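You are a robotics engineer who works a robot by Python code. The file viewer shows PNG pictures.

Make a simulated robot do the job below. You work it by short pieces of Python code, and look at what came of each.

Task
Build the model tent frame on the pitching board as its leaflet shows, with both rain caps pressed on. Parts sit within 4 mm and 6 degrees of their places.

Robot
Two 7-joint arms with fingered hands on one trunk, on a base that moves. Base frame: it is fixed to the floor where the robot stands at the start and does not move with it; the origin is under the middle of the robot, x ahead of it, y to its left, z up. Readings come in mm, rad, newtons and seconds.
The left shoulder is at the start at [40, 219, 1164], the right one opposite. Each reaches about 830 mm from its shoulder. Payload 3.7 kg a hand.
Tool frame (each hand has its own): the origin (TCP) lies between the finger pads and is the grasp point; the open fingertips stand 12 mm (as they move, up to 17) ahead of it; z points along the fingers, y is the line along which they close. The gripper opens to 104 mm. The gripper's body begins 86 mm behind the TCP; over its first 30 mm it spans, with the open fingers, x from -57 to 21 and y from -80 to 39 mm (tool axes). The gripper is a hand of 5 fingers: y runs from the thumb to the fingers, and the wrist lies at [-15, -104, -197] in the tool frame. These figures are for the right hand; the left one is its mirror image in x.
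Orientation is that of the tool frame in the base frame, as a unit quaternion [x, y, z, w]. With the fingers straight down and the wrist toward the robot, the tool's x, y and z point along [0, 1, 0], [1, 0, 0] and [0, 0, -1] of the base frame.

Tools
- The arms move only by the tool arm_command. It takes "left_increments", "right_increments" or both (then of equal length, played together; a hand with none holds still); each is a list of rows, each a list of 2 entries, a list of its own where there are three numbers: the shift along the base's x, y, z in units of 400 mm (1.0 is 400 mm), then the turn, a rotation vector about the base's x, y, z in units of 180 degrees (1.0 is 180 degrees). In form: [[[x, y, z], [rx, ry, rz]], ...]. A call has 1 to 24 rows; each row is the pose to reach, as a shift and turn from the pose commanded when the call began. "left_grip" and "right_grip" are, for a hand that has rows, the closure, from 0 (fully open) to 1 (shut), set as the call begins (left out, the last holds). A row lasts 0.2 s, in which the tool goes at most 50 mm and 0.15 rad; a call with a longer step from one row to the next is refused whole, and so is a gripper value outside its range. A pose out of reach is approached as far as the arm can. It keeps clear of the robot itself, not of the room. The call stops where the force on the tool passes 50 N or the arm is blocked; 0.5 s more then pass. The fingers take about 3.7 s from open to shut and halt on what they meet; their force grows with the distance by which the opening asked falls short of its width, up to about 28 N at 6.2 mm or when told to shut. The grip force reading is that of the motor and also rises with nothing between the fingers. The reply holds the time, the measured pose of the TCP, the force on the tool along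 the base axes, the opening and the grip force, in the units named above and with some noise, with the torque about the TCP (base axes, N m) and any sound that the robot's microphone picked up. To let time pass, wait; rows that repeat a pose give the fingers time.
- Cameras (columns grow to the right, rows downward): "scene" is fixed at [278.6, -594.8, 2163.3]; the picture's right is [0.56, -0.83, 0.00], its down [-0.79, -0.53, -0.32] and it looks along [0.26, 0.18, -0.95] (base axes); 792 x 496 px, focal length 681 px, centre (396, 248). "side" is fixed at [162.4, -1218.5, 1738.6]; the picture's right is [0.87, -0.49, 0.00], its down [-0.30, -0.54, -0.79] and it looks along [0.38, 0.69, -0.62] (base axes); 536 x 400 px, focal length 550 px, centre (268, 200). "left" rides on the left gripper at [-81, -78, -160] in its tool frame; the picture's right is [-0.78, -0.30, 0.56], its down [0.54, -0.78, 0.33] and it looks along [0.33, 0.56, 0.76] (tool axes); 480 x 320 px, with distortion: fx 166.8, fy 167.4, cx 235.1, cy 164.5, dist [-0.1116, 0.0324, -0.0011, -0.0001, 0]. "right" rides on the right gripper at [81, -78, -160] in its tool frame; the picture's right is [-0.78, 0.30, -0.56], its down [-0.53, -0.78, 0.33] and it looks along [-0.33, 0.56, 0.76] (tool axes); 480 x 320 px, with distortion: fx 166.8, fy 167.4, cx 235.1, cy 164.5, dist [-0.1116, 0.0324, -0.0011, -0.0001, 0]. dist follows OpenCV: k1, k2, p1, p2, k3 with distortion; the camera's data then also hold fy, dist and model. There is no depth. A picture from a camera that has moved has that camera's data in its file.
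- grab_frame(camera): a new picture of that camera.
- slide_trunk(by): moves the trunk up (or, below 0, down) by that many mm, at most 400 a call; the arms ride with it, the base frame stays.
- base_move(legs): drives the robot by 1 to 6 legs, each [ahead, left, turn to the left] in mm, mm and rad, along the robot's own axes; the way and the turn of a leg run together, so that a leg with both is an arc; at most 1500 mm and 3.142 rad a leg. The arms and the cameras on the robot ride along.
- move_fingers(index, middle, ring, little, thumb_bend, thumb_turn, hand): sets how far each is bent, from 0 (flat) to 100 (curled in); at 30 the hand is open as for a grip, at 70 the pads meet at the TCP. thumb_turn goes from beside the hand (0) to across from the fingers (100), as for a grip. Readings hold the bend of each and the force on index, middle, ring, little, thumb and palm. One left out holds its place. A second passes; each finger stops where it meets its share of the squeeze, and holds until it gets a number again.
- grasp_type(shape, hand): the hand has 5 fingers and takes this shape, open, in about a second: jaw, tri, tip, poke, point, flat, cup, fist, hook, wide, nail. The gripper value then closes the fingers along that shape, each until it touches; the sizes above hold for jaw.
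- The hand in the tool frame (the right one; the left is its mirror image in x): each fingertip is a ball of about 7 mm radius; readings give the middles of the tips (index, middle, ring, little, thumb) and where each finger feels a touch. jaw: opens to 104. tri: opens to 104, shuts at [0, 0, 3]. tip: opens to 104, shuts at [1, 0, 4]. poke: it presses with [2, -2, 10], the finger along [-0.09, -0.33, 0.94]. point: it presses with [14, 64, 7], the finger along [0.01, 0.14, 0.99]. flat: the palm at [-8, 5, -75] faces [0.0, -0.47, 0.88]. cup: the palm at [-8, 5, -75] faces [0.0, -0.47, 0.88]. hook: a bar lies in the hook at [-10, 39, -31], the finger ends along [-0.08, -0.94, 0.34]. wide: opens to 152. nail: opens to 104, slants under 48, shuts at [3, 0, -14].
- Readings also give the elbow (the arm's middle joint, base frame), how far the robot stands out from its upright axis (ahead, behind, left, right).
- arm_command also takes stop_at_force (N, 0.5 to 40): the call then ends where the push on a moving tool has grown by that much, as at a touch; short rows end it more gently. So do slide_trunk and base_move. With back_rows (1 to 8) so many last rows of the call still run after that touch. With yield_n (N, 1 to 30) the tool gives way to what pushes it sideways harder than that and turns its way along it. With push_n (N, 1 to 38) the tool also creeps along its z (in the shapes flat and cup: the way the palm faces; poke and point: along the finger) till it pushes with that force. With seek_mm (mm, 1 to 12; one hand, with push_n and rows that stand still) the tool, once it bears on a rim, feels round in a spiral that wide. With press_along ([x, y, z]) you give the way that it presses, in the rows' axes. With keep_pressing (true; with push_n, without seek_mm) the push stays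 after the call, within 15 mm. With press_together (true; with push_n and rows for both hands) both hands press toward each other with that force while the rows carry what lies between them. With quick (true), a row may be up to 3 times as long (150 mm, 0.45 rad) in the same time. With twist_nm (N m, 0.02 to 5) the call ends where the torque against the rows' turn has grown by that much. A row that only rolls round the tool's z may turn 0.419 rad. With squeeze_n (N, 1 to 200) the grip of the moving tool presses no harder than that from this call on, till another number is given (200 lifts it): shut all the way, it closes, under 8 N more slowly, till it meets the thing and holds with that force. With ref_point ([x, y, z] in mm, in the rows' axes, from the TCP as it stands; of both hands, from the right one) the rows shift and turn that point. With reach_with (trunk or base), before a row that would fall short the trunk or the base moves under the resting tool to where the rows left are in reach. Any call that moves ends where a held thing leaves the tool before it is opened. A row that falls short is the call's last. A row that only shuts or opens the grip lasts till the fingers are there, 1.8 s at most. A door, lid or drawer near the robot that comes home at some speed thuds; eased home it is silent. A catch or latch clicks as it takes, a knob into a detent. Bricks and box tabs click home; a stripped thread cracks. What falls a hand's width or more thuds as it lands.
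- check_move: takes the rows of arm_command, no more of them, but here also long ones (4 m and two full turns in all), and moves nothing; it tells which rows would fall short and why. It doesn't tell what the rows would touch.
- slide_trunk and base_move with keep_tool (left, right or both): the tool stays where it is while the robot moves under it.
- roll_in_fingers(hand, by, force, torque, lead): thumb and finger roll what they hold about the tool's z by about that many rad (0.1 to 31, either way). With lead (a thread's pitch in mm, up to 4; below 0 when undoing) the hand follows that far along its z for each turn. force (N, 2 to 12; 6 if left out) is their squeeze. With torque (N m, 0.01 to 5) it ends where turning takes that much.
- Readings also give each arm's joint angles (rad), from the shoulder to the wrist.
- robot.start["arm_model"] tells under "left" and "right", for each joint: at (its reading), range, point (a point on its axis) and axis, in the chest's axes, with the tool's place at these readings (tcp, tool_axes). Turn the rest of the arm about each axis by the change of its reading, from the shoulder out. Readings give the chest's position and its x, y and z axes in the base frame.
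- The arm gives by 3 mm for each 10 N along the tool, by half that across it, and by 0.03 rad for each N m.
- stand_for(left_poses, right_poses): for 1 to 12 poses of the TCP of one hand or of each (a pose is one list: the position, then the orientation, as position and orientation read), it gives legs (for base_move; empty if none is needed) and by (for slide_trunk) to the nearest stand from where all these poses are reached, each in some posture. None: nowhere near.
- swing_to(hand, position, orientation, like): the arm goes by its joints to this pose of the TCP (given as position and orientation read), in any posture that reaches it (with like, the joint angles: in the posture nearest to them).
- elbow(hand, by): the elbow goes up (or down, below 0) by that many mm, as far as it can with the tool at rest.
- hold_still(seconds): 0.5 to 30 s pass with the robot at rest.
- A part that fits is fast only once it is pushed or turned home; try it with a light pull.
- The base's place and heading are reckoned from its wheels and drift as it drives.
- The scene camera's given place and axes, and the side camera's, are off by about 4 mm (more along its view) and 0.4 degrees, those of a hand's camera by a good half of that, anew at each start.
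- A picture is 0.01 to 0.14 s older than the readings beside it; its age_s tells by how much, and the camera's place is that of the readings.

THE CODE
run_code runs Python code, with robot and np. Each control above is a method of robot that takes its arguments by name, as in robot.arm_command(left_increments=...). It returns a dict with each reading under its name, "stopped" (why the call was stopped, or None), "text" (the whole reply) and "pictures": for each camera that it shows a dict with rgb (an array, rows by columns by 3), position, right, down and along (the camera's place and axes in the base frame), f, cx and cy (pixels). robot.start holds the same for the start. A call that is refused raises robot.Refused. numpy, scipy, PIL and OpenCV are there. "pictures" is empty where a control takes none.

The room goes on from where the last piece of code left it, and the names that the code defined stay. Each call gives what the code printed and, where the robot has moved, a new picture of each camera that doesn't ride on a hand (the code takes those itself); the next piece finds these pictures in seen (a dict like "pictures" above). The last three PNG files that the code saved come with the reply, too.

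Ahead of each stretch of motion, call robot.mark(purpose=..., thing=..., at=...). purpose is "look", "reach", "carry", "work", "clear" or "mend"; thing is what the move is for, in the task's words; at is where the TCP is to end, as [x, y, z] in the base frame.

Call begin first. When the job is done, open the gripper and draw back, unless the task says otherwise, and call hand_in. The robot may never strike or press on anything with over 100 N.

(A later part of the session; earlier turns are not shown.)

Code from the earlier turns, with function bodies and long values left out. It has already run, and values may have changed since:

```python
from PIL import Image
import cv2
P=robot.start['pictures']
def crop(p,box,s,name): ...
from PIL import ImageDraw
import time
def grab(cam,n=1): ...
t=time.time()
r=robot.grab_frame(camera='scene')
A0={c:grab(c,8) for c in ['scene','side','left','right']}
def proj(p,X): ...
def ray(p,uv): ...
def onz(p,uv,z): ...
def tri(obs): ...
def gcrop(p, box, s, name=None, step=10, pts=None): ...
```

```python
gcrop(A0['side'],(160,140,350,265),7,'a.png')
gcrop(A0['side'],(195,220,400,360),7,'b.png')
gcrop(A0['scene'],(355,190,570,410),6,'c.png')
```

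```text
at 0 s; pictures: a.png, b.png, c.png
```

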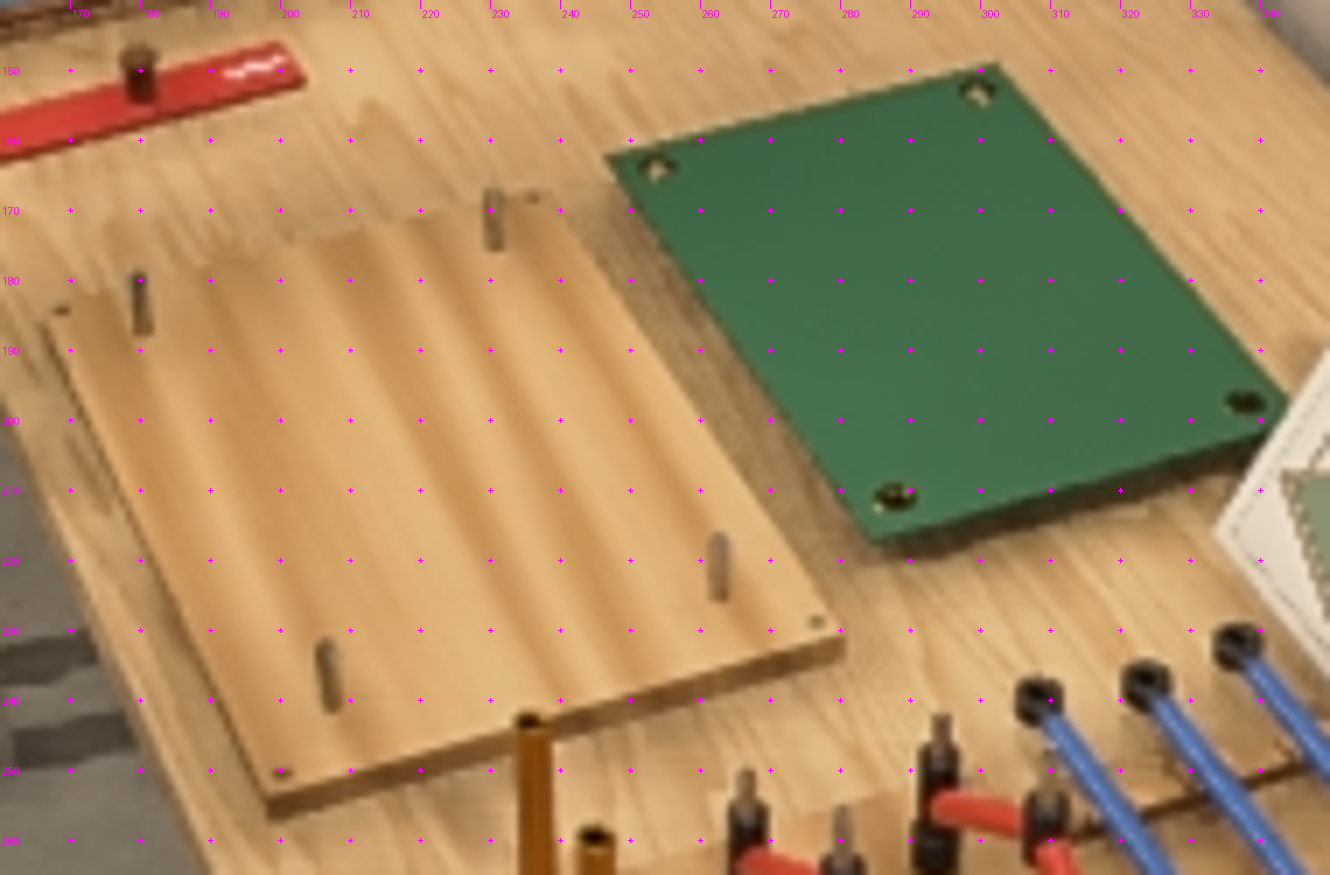

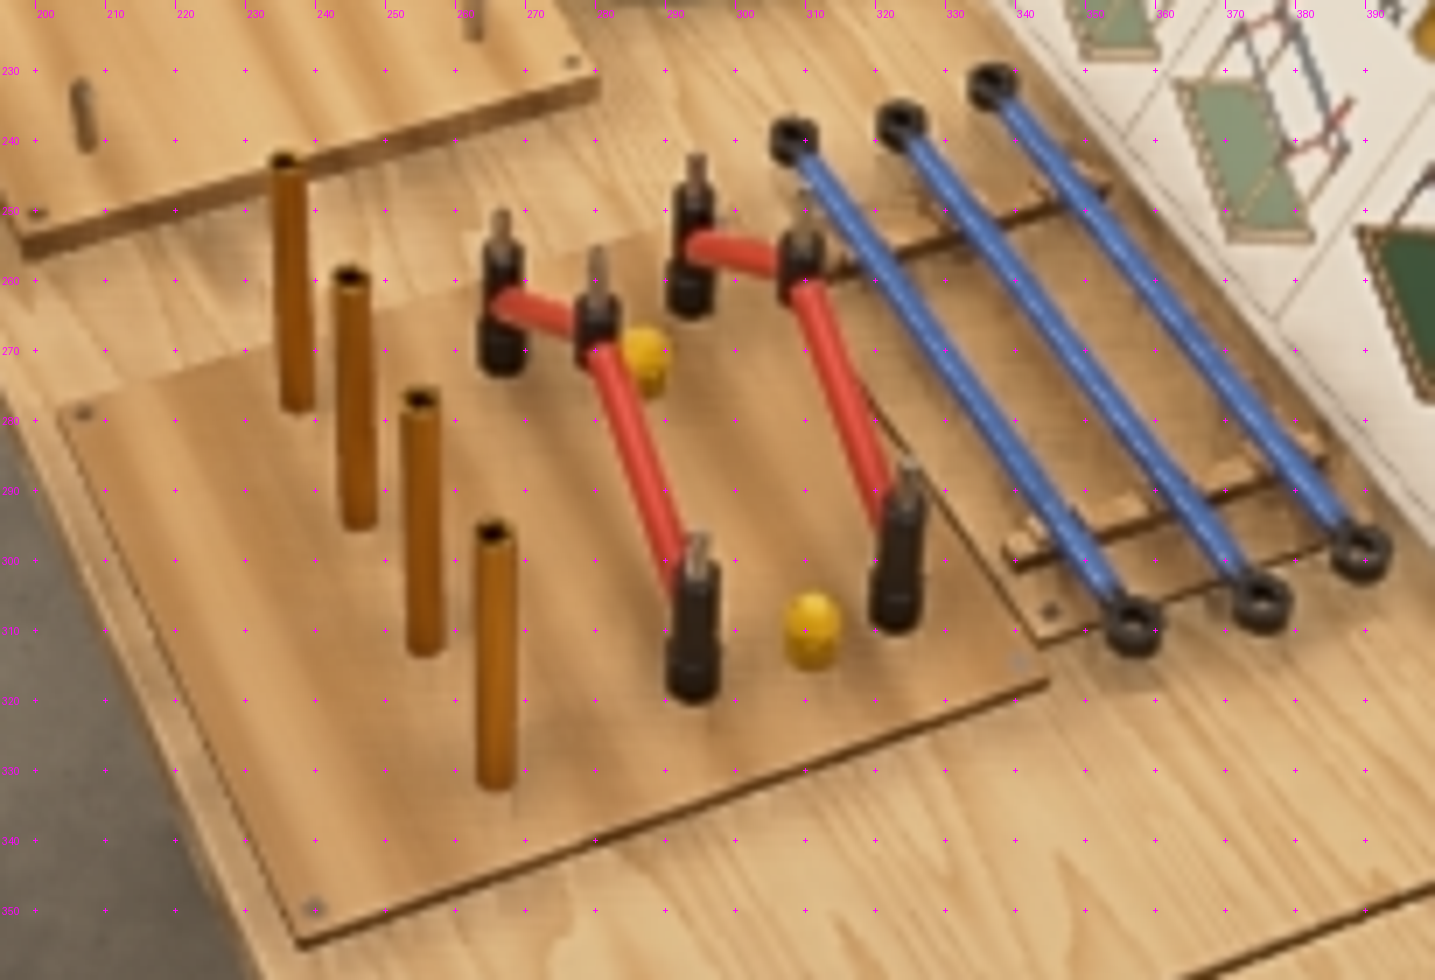

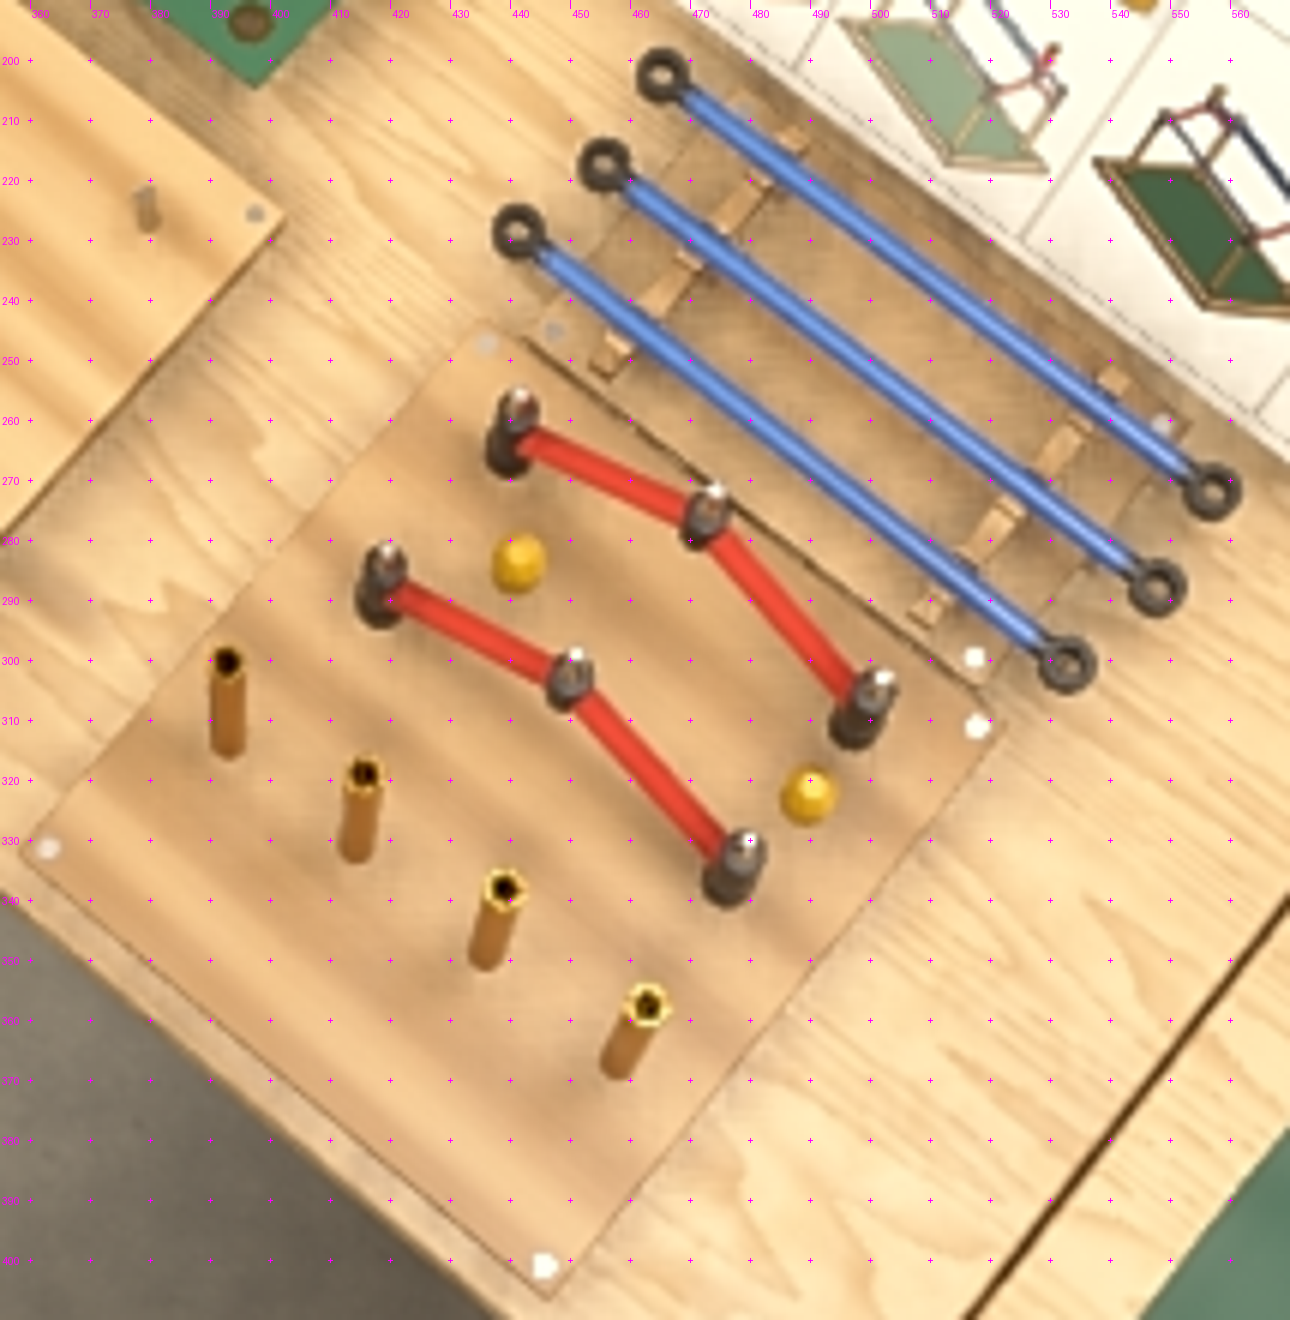

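```python
from scipy.spatial.transform import Rotation as Rot
from scipy.optimize import least_squares
np.set_printoptions(precision=2,suppress=True,linewidth=150)
PICS={'scene0':('scene',A0['scene']),'side0':('side',A0['side']),'left0':('left',A0['left']),'right0':('right',A0['right'])}
OBS=[]
def addobs(pic,o,s,d,sig=0.35):
    for k,(x,y) in d.items(): OBS.append((pic,k,np.array([o[0]+x/s,o[1]+y/s]),sig))
addobs('scene0',(220,65),5,dict(bsNL=(52,732),bsFL=(377,402),bsFR=(888,803),bsNR=(567,1162),pbNL=(141,725),ptNL=(129,702),pbFL=(380,481),ptFL=(373,453),pbFR=(798,812),ptFR=(796,787),pbNR=(561,1073),ptNR=(555,1054),hNL=(468,323),hFL=(691,96),hFR=(1103,402),hNR=(884,644),cNL=(413,328),cFL=(688,50),cFR=(1160,399),cNR=(888,699)))
addobs('left0',(240,50),5,dict(bsNL=(298,839),bsFL=(172,523),bsFR=(654,264),bsNR=(974,585),pbNL=(328,773),ptNL=(316,764),pbFL=(224,539),ptFL=(216,523),pbFR=(633,325),ptFR=(636,292),pbNR=(840,563),ptNR=(864,538),hNL=(151,449),hFL=(87,302),hFR=(385,104),hNR=(511,242),cNL=(136,485),cFL=(60,301),cFR=(397,77),cNR=(561,246),tsFL=(820,149),rsNL=(823,112),e1L=(741,108),e2L=(706,60),e3L=(650,32)))
addobs('right0',(80,30),6,dict(bsNL=(83,336),bsNR=(606,755),bsFR=(797,523),pbNL=(183,352),ptNL=(182,312),pbFL=(405,229),ptFL=(411,195),pbFR=(742,517),ptFR=(758,490),pbNR=(595,682),ptNR=(607,657),hNL=(473,149),hFL=(613,77),hFR=(879,323),hNR=(779,421),cNL=(429,139),cFL=(611,57),cFR=(907,335),cNR=(789,459),tsNL=(732,886)),0.5)
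addobs('side0',(160,140),7,dict(bsNL=(61,310),bsFL=(533,197),bsFR=(817,622),bsNR=(283,773),pbNL=(143,331),ptNL=(139,273),pbFL=(495,246),ptFL=(493,191),pbFR=(719,596),ptFR=(719,536),pbNR=(332,707),ptNR=(325,643),hNL=(657,167),hFL=(977,91),hFR=(1244,402),hNR=(895,496),cNL=(603,156),cFL=(997,62),cNR=(873,541)))
addobs('side0',(195,220),7,dict(tsNL=(83,412),tsNR=(314,908),tsFR=(1018,661),rsNR=(1050,611),P1t=(285,160),P2t=(349,276),P3t=(420,398),P4t=(493,532),P1b=(297,403),P2b=(359,520),P3b=(425,647),P4b=(496,779),g1L=(502,211),g1M=(598,248),g1R=(699,535),g2L=(697,155),g2M=(805,190),g2R=(910,455),e1L=(793,133),e1R=(1134,617),e2L=(901,118),e2R=(1262,594),e3L=(993,79),e3R=(1361,544),C1=(646,338),C2=(813,604)))
addobs('scene0',(355,190),6,dict(tsNL=(48,848),tsNR=(544,1266),tsFR=(976,726),tsFL=(487,343),rsNR=(975,657),rsNL=(554,331),P1t=(227,661),P2t=(364,773),P3t=(504,888),P4t=(648,1005),P1b=(229,744),P2b=(356,848),P3b=(485,955),P4b=(616,1064),g1L=(387,551),g1M=(576,655),g1R=(749,840),g2L=(521,396),g2M=(716,489),g2R=(883,678),e1L=(518,230),e1R=(1067,663),e2L=(604,164),e2R=(1157,587),e3L=(662,74),e3R=(1212,491),C1=(521,556),C2=(813,787)))
def camR(p):
    M=np.c_[p['right'],p['down'],p['along']]; U,_,V=np.linalg.svd(M); return U@V
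def adj(p,d):
    R=camR(p); q=dict(p); q['position']=p['position']+R@d[:3]; R=R@Rot.from_rotvec(d[3:]).as_matrix()
    q['right'],q['down'],q['along']=R.T; return q
CAMS=['scene','side','left','right']
CAL={c:np.zeros(6) for c in CAMS}
def BA():
    names=sorted({k for _,k,_,_ in OBS if sum(o[1]==k for o in OBS)>1})
    X0=[tri([(PICS[o[0]][1],o[2]) for o in OBS if o[1]==k])[0] for k in names]
    sg={'scene':[3,3,6,.005,.005,.005],'side':[3,3,6,.005,.005,.005],'left':[1.7,1.7,3,.003,.003,.003],'right':[1.7,1.7,3,.003,.003,.003]}
    def f(x):
        d={c:x[6*i:6*i+6]*sg[c] for i,c in enumerate(CAMS)}
        X=dict(zip(names,x[24:].reshape(-1,3)))
        pp={k:adj(p,d[c]) for k,(c,p) in PICS.items()}
        r=[x[:24]]
        for pic,k,uv,s in OBS:
            if k in X: r.append((proj(pp[pic],X[k])[0]-uv)/s)
        for grp in [['bsNL','bsFL','bsFR','bsNR'],['tsNL','tsFL','tsFR','tsNR'],['cNL','cFL','cFR','cNR']]:
            z=np.array([X[k][2] for k in grp]); r.append((z-z.mean())/0.2)
        return np.concatenate(r)
    s=least_squares(f,np.r_[np.zeros(24),np.ravel(X0)],loss='soft_l1')
    for i,c in enumerate(CAMS): CAL[c]=s.x[6*i:6*i+6]*sg[c]
    print('rms',np.sqrt(np.mean(s.fun**2)),s.x[:24].reshape(4,6))
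    return dict(zip(names,s.x[24:].reshape(-1,3)))
W=BA()
for k,v in W.items(): print(k,v)
```

```text
rms 0.3721372986267963 [[-0.78 -0.2   0.4   0.63 -0.28 -0.38]
 [ 0.22 -0.07 -0.33 -0.42  0.22 -0.15]
 [-0.33 -0.02 -0.14  0.03 -0.39  0.47]
 [ 0.21  0.43  0.68 -0.5   0.01 -0.11]]
C1 [ 640.74 -459.35  832.21]
C2 [ 627.33 -582.32  832.67]
P1b [ 535.99 -410.92  810.86]
P1t [ 536.71 -410.02  919.04]
P2b [ 530.34 -466.06  810.31]
P2t [ 530.86 -465.11  918.32]
P3b [ 524.48 -521.4   809.01]
P3t [ 524.97 -520.73  918.82]
P4b [ 518.37 -576.92  809.7 ]
P4t [ 518.89 -576.45  918.61]
bsFL [728.28 -22.82 817.53]
bsFR [ 697.2  -313.55  817.52]
bsNL [526.97  -0.93 817.52]
bsNR [ 495.53 -291.89  817.51]
cFL [948.38 -35.5  821.89]
cFR [ 919.13 -307.86  821.9 ]
cNL [764.87 -16.04 821.9 ]
cNR [ 735.29 -288.53  821.91]
e1L [ 740.68 -393.95  826.72]
e1R [ 712.75 -631.04  827.48]
e2L [ 778.24 -405.86  827.08]
e2R [ 752.57 -642.96  827.61]
e3L [ 817.94 -404.99  827.56]
e3R [ 792.52 -641.64  827.26]
g1L [ 604.79 -426.92  879.46]
g1M [ 597.05 -500.3   928.39]
g1R [ 589.56 -574.67  877.03]
g2L [ 674.03 -434.45  878.95]
g2M [ 667.2  -507.77  926.55]
g2R [ 657.65 -582.98  883.23]
hFL [929.08 -50.59 822.18]
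hFR [ 903.06 -288.31  823.75]
hNL [779.88 -35.81 823.69]
hNR [ 754.7  -272.57  824.01]
pbFL [698.75 -46.2  817.29]
pbFR [ 673.06 -284.06  817.85]
pbNL [550.01 -30.68 818.01]
pbNR [ 525.13 -267.63  815.91]
ptFL [698.36 -47.17 844.13]
ptFR [ 673.26 -283.74  846.18]
ptNL [550.22 -31.35 845.76]
ptNR [ 524.48 -267.91  846.17]
rsNL [ 722.17 -422.42  808.67]
rsNR [ 702.75 -604.41  809.09]
tsFL [ 704.35 -405.77  810.7 ]
tsFR [ 681.64 -616.95  810.7 ]
tsNL [ 472.64 -380.29  810.71]
tsNR [ 449.74 -592.37  810.69]
at 0 s; pictures: none, as the robot has not moved
```

```python
S=adj(A0['scene'],CAL['scene']); D=adj(A0['side'],CAL['side']); L0=adj(A0['left'],CAL['left']); R0=adj(A0['right'],CAL['right'])
lf={}
for k,a,b in [('TL',(435+353/5,50+43/5),(325+350/5,110+45/5)),('TR',(435+1316/5,50+708/5),(325+970/5,110+558/5)),('BR',(435+855/5,50+1220/5),(325+522/5,110+1120/5)),('BL',(435+55/5,50+620/5),(325+42/5,110+530/5))]:
    lf[k],e=tri([(S,a),(D,b)]); print(k,lf[k],e)
# board bottom corner, table seam
print('board bottom NR',tri([(D,(160+270/7,140+819/7)),(S,(220+571/5,65+1194/5))]))
for uv in [(220,224),(321,310),(435,410),(490,452)]: print('edge',onz(S,uv,805))
for uv in [(355,0),(460,85),(680,238),(791,308)]: print('back edge',onz(S,uv,805))
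print('seam',onz(S,(490,450),805),onz(S,(606,294),805))
print('leg side',onz(D,(157,249),0), 'leg scene',onz(S,(452,438),0),onz(S,(476,458),0))
sc=grab('scene',24); sd=grab('side',24)
def rect(p,pa,s=4):
    o=lf['TL']; ex=lf['TR']-o; ey=lf['BL']-o; w=int(np.linalg.norm(ex)*s); h=int(np.linalg.norm(ey)*s)
    u,v=np.meshgrid(np.arange(w)/w,np.arange(h)/h); X=o+u[...,None]*ex+v[...,None]*ey
    m=(proj(pa,X.reshape(-1,3)).reshape(h,w,2)-.5).astype(np.float32)
    return cv2.remap(p['rgb'],m[...,0],m[...,1],cv2.INTER_LANCZOS4)
Image.fromarray(rect(sc,S)).save('a.png'); Image.fromarray(rect(sd,D)).save('b.png')
gcrop(sd,(0,0,220,400),3.5,'c.png',step=50)
```

```text
TL [1009.37 -346.36 1065.49] [array([-0.3,  0.2]), array([ 0.3, -0.1])]
TR [ 963.21 -764.07 1067.06] [array([-0.6,  0.3]), array([ 0.6, -0.2])]
BR [ 814.64 -749.17  808.08] [array([ 0.1, -0.1]), array([-0.1,  0. ])]
BL [ 859.61 -331.81  806.83] [array([ 0.1, -0.1]), array([-0.1,  0. ])]
board bottom NR (array([ 487.39, -297.95,  804.3 ]), [array([ 0.1, -0. ]), array([-0.1,  0.1])])
edge [493.89   4.85 805.  ]
edge [ 461.94 -283.37  805.  ]
edge [ 424.23 -584.28  805.  ]
edge [ 416.99 -713.84  805.  ]
back edge [1123.43   95.39  805.  ]
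back edge [1065.7  -237.94  805.  ]
back edge [1010.61 -820.95  805.  ]
back edge [  999.87 -1076.49   805.  ]
seam [ 420.11 -711.93  805.  ] [ 815.61 -749.41  805.  ]
leg side [620.87 636.24   0.  ] leg scene [ 469.47 -668.22    0.  ] [ 460.66 -759.96    0.  ]
at 0 s; pictures: a.png, b.png, c.png
```

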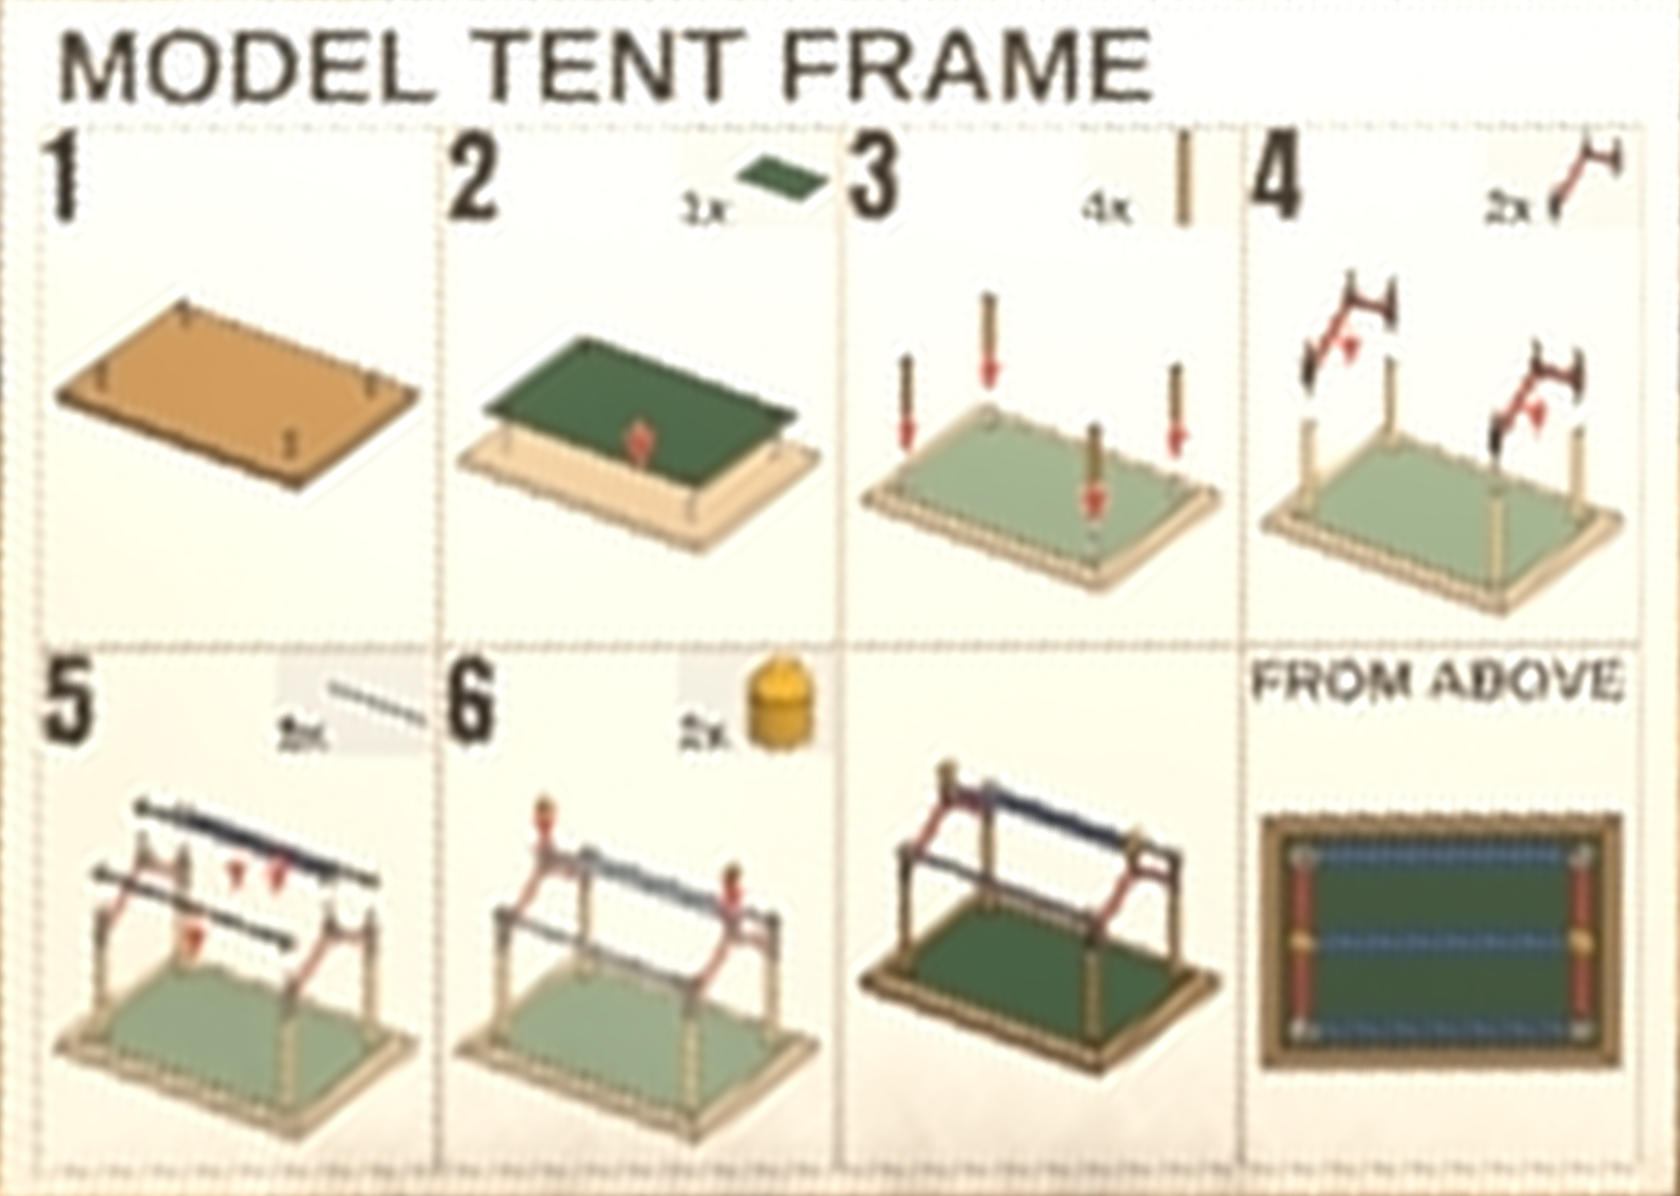

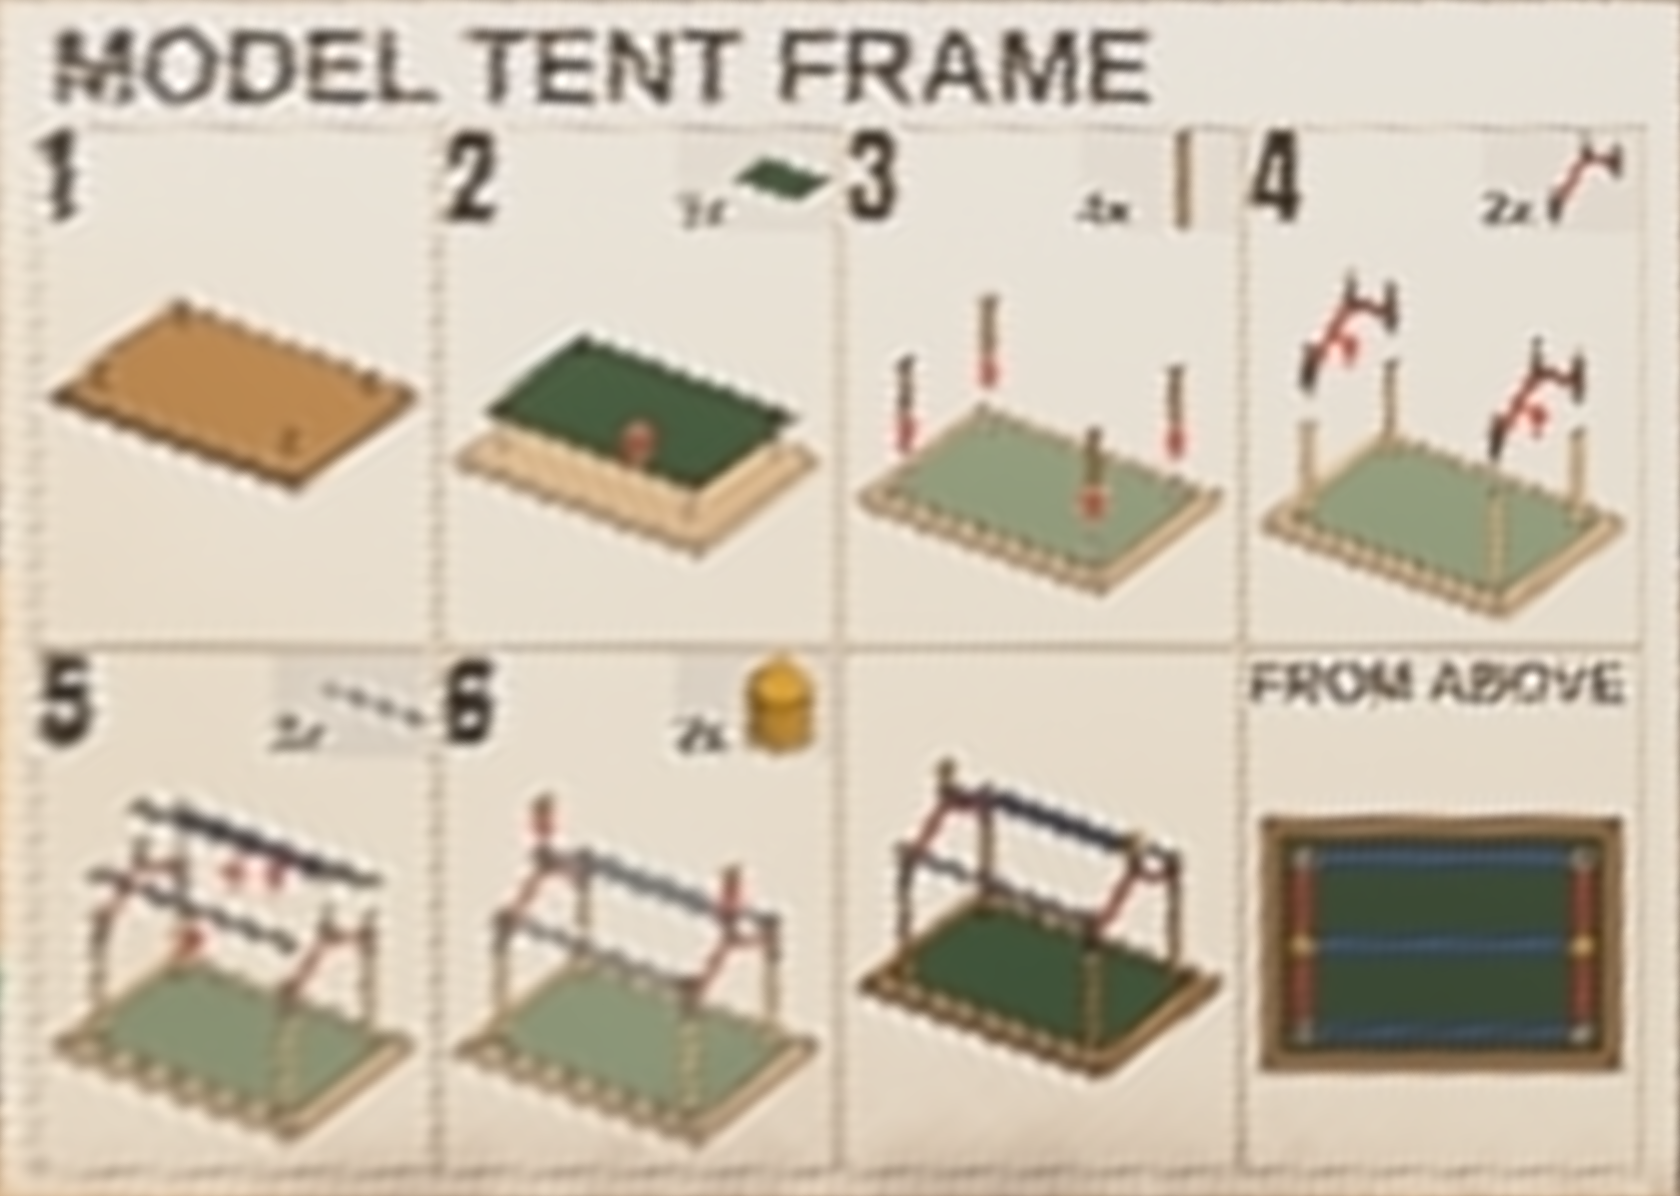

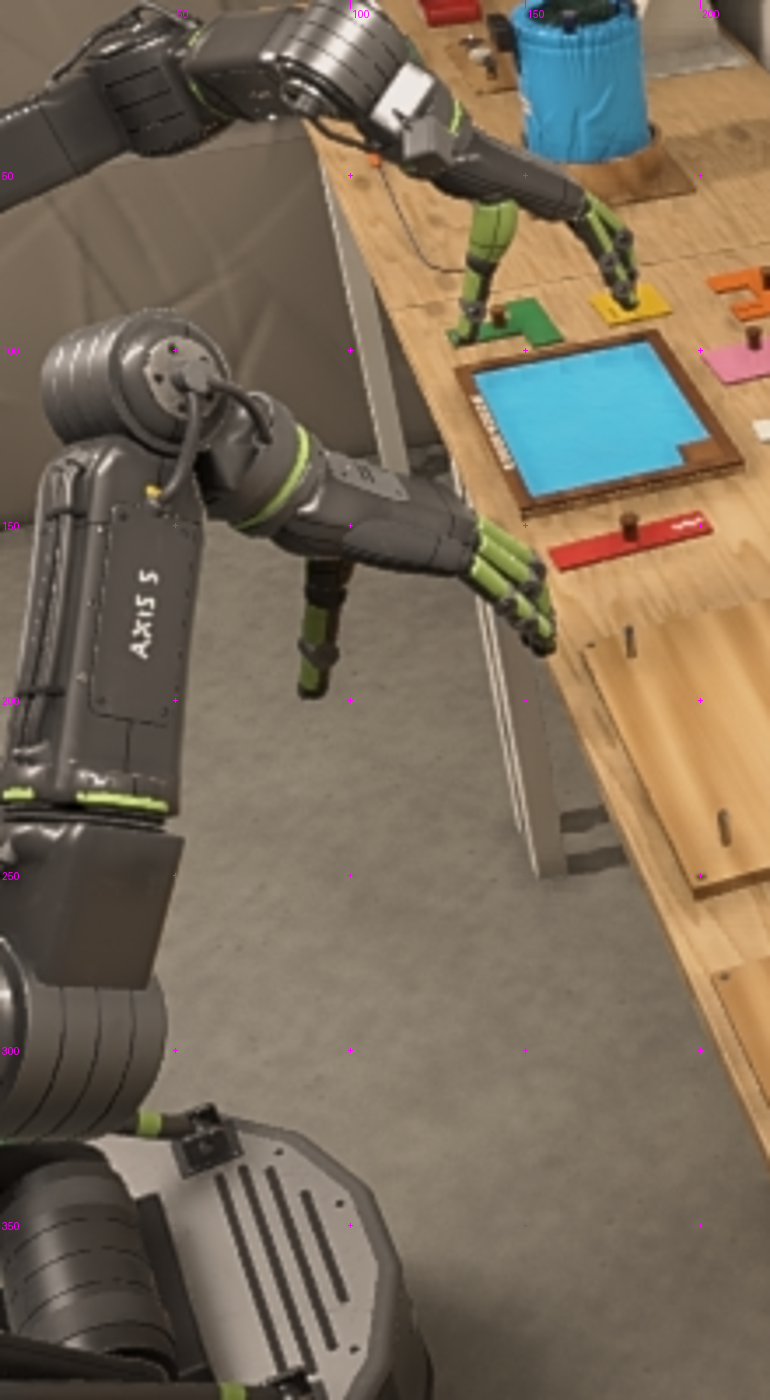

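```python
AM=robot.start['arm_model']
def fk(h,q):
    m=AM[h]; R=np.eye(3); t=np.zeros(3); pts=[]
    for i in range(7):
        p=np.array(m['point'][i]); a=np.array(m['axis'][i]); a=a/np.linalg.norm(a)
        pts.append(R@p+t)
        Ri=Rot.from_rotvec(a*(q[i]-m['at'][i])).as_matrix()
        t=t+R@(p-Ri@p); R=R@Ri
    return R@np.array(m['tcp'])+t, R@np.array(m['tool_axes']).T, np.array(pts)
def Rz(d): return Rot.from_euler('z',d,degrees=True).as_matrix()
def Rx(d): return Rot.from_euler('x',d,degrees=True).as_matrix()
def Ry(d): return Rot.from_euler('y',d,degrees=True).as_matrix()
RD=np.array([[0,1,0],[1,0,0],[0,0,-1.]])
def ik(h,p,R,chest,hd,q0=None):
    m=AM[h]; rg=np.array(m['range']); pc=Rz(-hd)@(np.array(p)-chest); Rc=Rz(-hd)@R
    q0=np.array(m['at'] if q0 is None else q0); mid=rg.mean(1); hw=(rg[:,1]-rg[:,0])/2
    def f(q):
        a,b,_=fk(h,q); return np.r_[a-pc,200*Rot.from_matrix(b@Rc.T).as_rotvec(),2*((q-mid)/hw)**3,0.1*(q-q0)]
    s=least_squares(f,np.clip(q0,rg[:,0]+.01,rg[:,1]-.01),bounds=(rg[:,0],rg[:,1]),max_nfev=100)
    pts=fk(h,s.x)[2]@Rz(hd).T+chest
    return s.x,np.linalg.norm(s.fun[:6]),pts
def quat(R): return Rot.from_matrix(R).as_quat()
def pose(p,R): return [float(v) for v in np.r_[p,quat(R)]]
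shc=np.mean([W[k] for k in ['cNL','cFL','cFR','cNR']],0); ex=W['cFL']-W['cNL']+W['cFR']-W['cNR']; ey=W['cFL']+W['cNL']-W['cFR']-W['cNR']
print(shc,np.degrees(np.arctan2(ex[1],ex[0])),np.degrees(np.arctan2(-ey[0],ey[1])),np.linalg.norm(ex)/2,np.linalg.norm(ey)/2)
bc=np.mean([W[k] for k in ['bsNL','bsFL','bsFR','bsNR']],0); ex=W['bsFL']-W['bsNL']+W['bsFR']-W['bsNR']; ey=W['bsFL']+W['bsNL']-W['bsFR']-W['bsNR']
print(bc,np.degrees(np.arctan2(ex[1],ex[0])),np.degrees(np.arctan2(-ey[0],ey[1])),np.mean([W[k] for k in ['pbNL','pbFL','pbFR','pbNR']],0))
def sheetpose(h,c,yaw,half,z,tilt=40,pitch=0):
    s=1 if h=='left' else -1
    R=Rz(yaw)@Ry(-pitch)@Rx(-s*tilt)@Rz(s*90)@RD
    tip=np.array([s*11,59.5,3.]); P_=np.r_[c[:2],z]+Rz(yaw)@np.array([0,s*half,0])
    return P_-R@tip,R
for tilt in [35,50]:
  for chest in [(200,-150,1163),(250,-150,1163),(250,-220,1163),(280,-200,1163)]:
    print(tilt,chest)
    for h in ['left','right']:
        for c in [shc,bc]:
            p,R=sheetpose(h,c,-6.2,144,815,tilt,5)
            q,e,pts=ik(h,p,R,np.array(chest),-6.2,[.8,.6,-.5 if h=='left' else .5,1.2,0,0,0]); print('  ',h,q,round(e,1),'elb',pts[3].round(),'wr',pts[5].round())
    
print(robot.stand_for(left_poses=[pose(*sheetpose('left',c,-6.2,144,815,45,5)) for c in [shc,bc]],right_poses=[pose(*sheetpose('right',c,-6.2,144,815,45,5)) for c in [shc,bc]]))
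gcrop(sc,(0,280,340,496),4,'a.png',step=50)
```

```text
[ 841.92 -161.98  821.9 ] -6.0271776019324 -6.163342807378827 184.6947128203692 274.00203737860664
[ 612.   -157.3   817.52] -6.167056941260405 -6.134394217775837 [ 611.74 -157.14  817.26]
35 (200, -150, 1163)
   left [ 1.27  0.26 -1.15  0.74  1.06 -1.51  1.99] 0.0 elb [ 567.   96. 1079.] wr [ 829.  -35. 1072.]
   left [ 1.23  0.78 -1.47  2.    1.2  -1.55  2.79] 0.0 elb [ 509.  249. 1084.] wr [ 599.  -31. 1072.]
   right [ 1.36 -0.02 -1.37  0.5   1.22 -1.42  2.09] 0.0 elb [ 526. -378. 1103.] wr [ 802. -283. 1072.]
   right [ 1.23  0.56 -1.48  1.93  1.18 -1.6   2.92] 0.0 elb [ 460. -550. 1073.] wr [ 572. -278. 1072.]
35 (250, -150, 1163)
   left [ 1.29  0.45 -1.36  1.14  1.23 -1.49  2.24] 0.0 elb [ 607.  156. 1086.] wr [ 829.  -35. 1072.]
   left [ 1.14  0.81 -1.42  2.19  1.14 -1.62  2.91] 0.0 elb [ 546.  258. 1069.] wr [ 599.  -31. 1072.]
   right [ 1.36  0.22 -1.5   1.02  1.3  -1.45  2.38] 0.0 elb [ 565. -453. 1101.] wr [ 802. -283. 1072.]
   right [ 0.02 -0.4  -0.24  2.19 -0.52 -2.01  1.5 ] 36.4 elb [ 303. -246.  874.] wr [ 541. -276. 1044.]
35 (250, -220, 1163)
   left [ 1.25  0.61 -1.3   1.2   1.22 -1.5   2.14] 0.0 elb [ 588.  131. 1083.] wr [ 829.  -35. 1072.]
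   left [ 1.08  1.05 -1.36  2.24  1.15 -1.55  2.74] 0.0 elb [ 495.  243. 1085.] wr [ 599.  -31. 1072.]
   right [ 1.36  0.04 -1.49  0.89  1.28 -1.46  2.43] 0.0 elb [ 574. -466. 1099.] wr [ 802. -283. 1072.]
   right [ 0.01 -0.4  -0.45  2.1  -0.5  -2.01  1.74] 36.6 elb [ 301. -312.  875.] wr [ 540. -284. 1043.]
35 (280, -200, 1163)
   left [ 1.29  0.65 -1.41  1.37  1.27 -1.47  2.28] 0.0 elb [ 614.  164. 1092.] wr [ 829.  -35. 1072.]
   left [ 1.02  1.01 -1.34  2.33  1.11 -1.61  2.86] 0.0 elb [ 530.  255. 1071.] wr [ 599.  -31. 1072.]
   right [ 1.36  0.18 -1.52  1.15  1.29 -1.47  2.55] 0.0 elb [ 597. -491. 1099.] wr [ 802. -283. 1072.]
   right [-0.1  -0.4  -0.45  2.23 -0.56 -2.01  1.65] 36.3 elb [ 298. -288.  875.] wr [ 538. -281. 1044.]
50 (200, -150, 1163)
   left [ 1.22  0.35 -1.02  0.74  1.24 -1.45  1.84] 0.0 elb [ 559.  128. 1070.] wr [ 837.   32. 1068.]
   left [ 1.04  0.95 -1.25  2.02  1.3  -1.36  2.57] 0.0 elb [ 463.  292. 1067.] wr [ 607.   36. 1068.]
   right [ 1.32  0.17 -1.3   0.67  1.41 -1.34  2.02] 0.0 elb [ 516. -438. 1090.] wr [ 795. -350. 1068.]
   right [ 1.    0.73 -1.21  2.    1.19 -1.46  2.72] 0.0 elb [ 406. -590. 1037.] wr [ 565. -345. 1068.]
50 (250, -150, 1163)
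   left [ 1.27  0.58 -1.34  1.15  1.47 -1.34  2.08] 0.0 elb [ 592.  193. 1086.] wr [ 837.   32. 1068.]
   left [ 0.88  1.   -1.13  2.21  1.22 -1.41  2.67] 0.0 elb [ 489.  305. 1051.] wr [ 607.   36. 1068.]
   right [ 1.26  0.37 -1.32  1.11  1.38 -1.35  2.25] 0.0 elb [ 542. -498. 1078.] wr [ 795. -350. 1068.]
   right [ 0.87  0.78 -1.12  2.19  1.12 -1.53  2.81] 0.0 elb [ 428. -600. 1017.] wr [ 565. -345. 1068.]
50 (250, -220, 1163)
   left [ 1.23  0.7  -1.27  1.14  1.48 -1.37  1.95] 0.0 elb [ 573.  159. 1084.] wr [ 837.   32. 1068.]
   left [ 0.84  1.23 -1.1   2.2   1.33 -1.29  2.47] 0.0 elb [ 440.  277. 1089.] wr [ 607.   36. 1068.]
   right [ 1.28  0.22 -1.36  1.06  1.36 -1.33  2.36] 0.0 elb [ 559. -524. 1079.] wr [ 795. -350. 1068.]
   right [ 0.84  0.53 -1.12  2.14  1.01 -1.66  2.92] 0.0 elb [ 464. -607.  982.] wr [ 565. -345. 1068.]
50 (280, -200, 1163)
   left [ 1.21  0.76 -1.3   1.33  1.47 -1.35  2.09] 0.0 elb [ 592.  194. 1083.] wr [ 837.   32. 1068.]
   left [ 0.72  1.2  -1.    2.32  1.25 -1.34  2.58] 0.0 elb [ 466.  294. 1073.] wr [ 607.   36. 1068.]
   right [ 1.25  0.35 -1.36  1.27  1.34 -1.34  2.44] 0.0 elb [ 573. -542. 1074.] wr [ 795. -350. 1068.]
   right [ 0.77  0.61 -1.08  2.26  0.99 -1.68  2.94] 0.0 elb [ 470. -607.  977.] wr [ 565. -345. 1068.]
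{'stopped': None, 'text': 'legs: [[300.0, -150.0, 0.0]]\nby: -100.0', 'legs': [[300.0, -150.0, 0.0]], 'by': -100.0, 'pictures': {}}
at 0 s; pictures: scene, side, a.png
```

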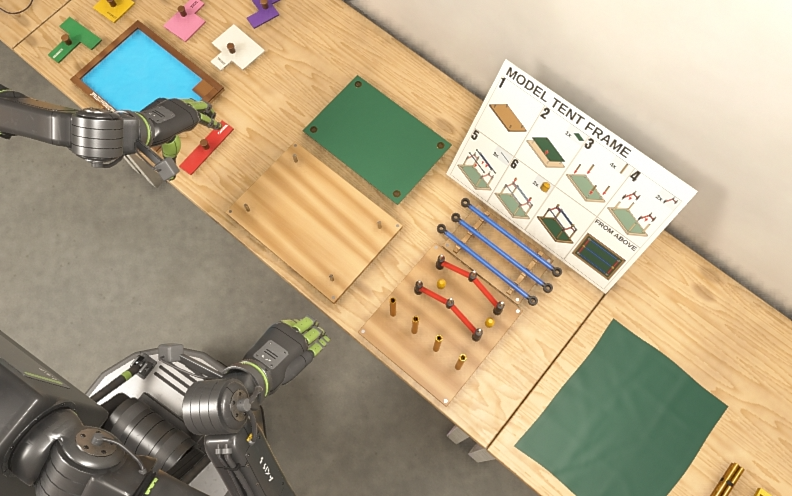

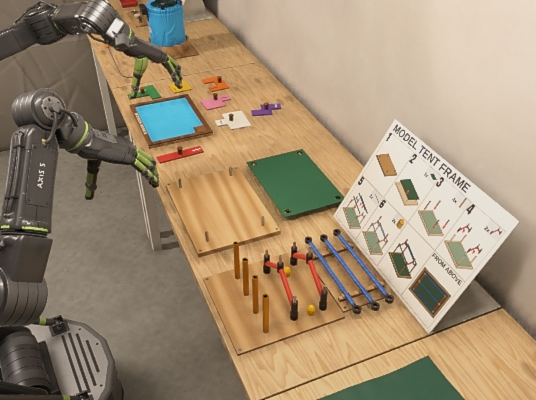

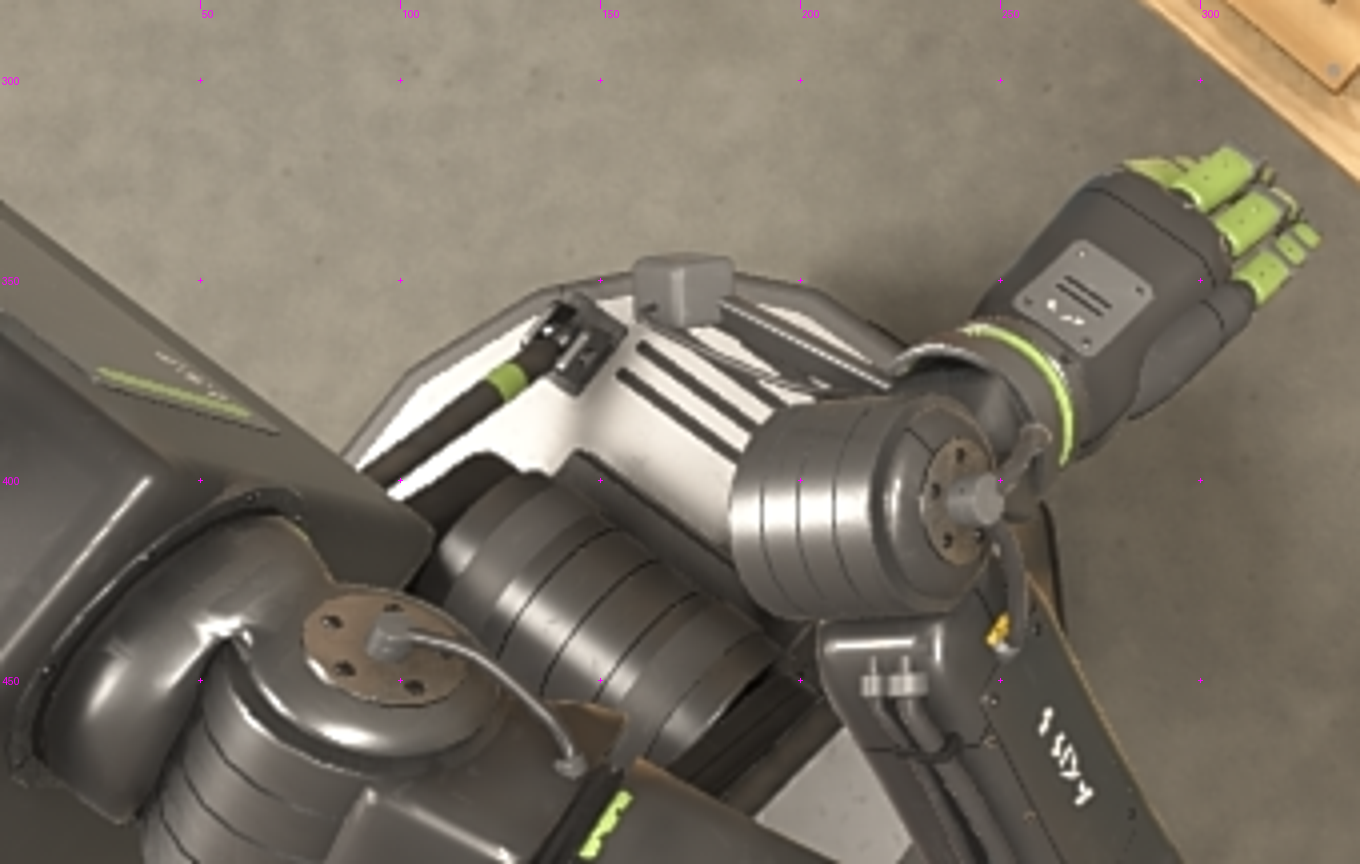

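```python
ST={'r':robot.start}
def upd(r,show=True,hands=('left','right')):
    ST['r']=r
    if show:
        print('t',r['time_s'],'stopped:',r['stopped'])
        for h in hands:
            print(' ',h,np.array(r[h+'_position']),'F',r[h+'_force'],'T',r[h+'_ft_torque'],'open',r[h+'_opening'],'ff',r[h+'_finger forces'])
        extra={k:v for k,v in r.items() if k not in robot.start}
        if extra: print(' ',extra)
    return r
def cur(h):
    r=ST['r']; return np.array(r[h+'_position'],float),Rot.from_quat(r[h+'_orientation']).as_matrix()
p,R=sheetpose('right',shc,-6.15,150,815,55,5)
robot.mark(purpose='reach',thing='ground sheet',at=[float(v) for v in p])
r=upd(robot.base_move(legs=[[234,-123,-0.1073]]))
print(r['text'])
B0={c:grab(c,6) for c in ['left','right']}
gcrop(B0['left'],(220,0,480,320),4,'a.png',step=20); gcrop(B0['right'],(0,0,300,280),4,'b.png',step=20)
```

```text
t 2.6 stopped: None
  left [ 760.1 -200.4 1113.1] F [0.0, -0.4, 0.1] T [0.01, 0.03, -0.01] open 103.4 ff [0.0, 0.0, 0.0, 0.0, 0.0, 0.0]
  right [ 522.  -516.1 1109.9] F [-0.7, 0.6, 0.0] T [0.02, -0.02, 0.01] open 103.6 ff [0.1, 0.0, 0.1, 0.0, 0.0, 0.1]
time_s: 2.6
left_position: [760.1, -200.4, 1113.1]
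left_orientation: [0.746, 0.666, -0.001, 0.0]
left_force: [0.0, -0.4, 0.1]
left_ft_torque: [0.01, 0.03, -0.01]
left_opening: 103.4
left_finger_force: 0.0
left_shape: jaw
left_bend: [30.0, 30.0, 30.0, 30.0, 30.0, 97.0]
left_finger forces: [0.0, 0.0, 0.0, 0.0, 0.0, 0.0]
left_fingertips: [[-4.7, 59.0, 2.6], [10.4, 59.8, 3.8], [27.9, 60.3, -0.1], [43.7, 56.6, -18.5], [0.5, -59.7, 2.5]]
left_joint angles: [1.73, 0.257, -1.295, 1.578, -2.044, 1.7, -1.918]
left_elbow: [609.4, 107.0, 1219.8]
right_position: [522.0, -516.1, 1109.9]
right_orientation: [0.746, 0.666, 0.0, -0.003]
right_force: [-0.7, 0.6, 0.0]
right_ft_torque: [0.02, -0.02, 0.01]
right_opening: 103.6
right_finger_force: 0.1
right_shape: jaw
right_bend: [30.0, 30.0, 30.0, 30.0, 30.0, 97.0]
right_finger forces: [0.1, 0.0, 0.1, 0.0, 0.0, 0.1]
right_fingertips: [[5.7, 57.4, 3.2], [-10.8, 59.2, 4.5], [-28.6, 59.2, 0.0], [-43.2, 57.2, -18.8], [0.5, -59.5, 1.8]]
right_joint angles: [0.503, 1.311, 0.312, 2.353, 1.497, -1.866, 0.712]
right_elbow: [267.2, -669.4, 1105.2]
trunk travel left (down, up): [-401.0, 71.0]
robot x, y, heading: [232.3, -136.4, -0.112]
stands out: [605.0, 343.0, 346.0, 604.0]
chest position: [236.7, -138.5, 1163.1]
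chest axes: [[0.9937, -0.1117, -0.0019], [0.1118, 0.9937, 0.002], [0.0017, -0.0022, 1.0]]
at 3 s; pictures: scene, side, a.png, b.png
```

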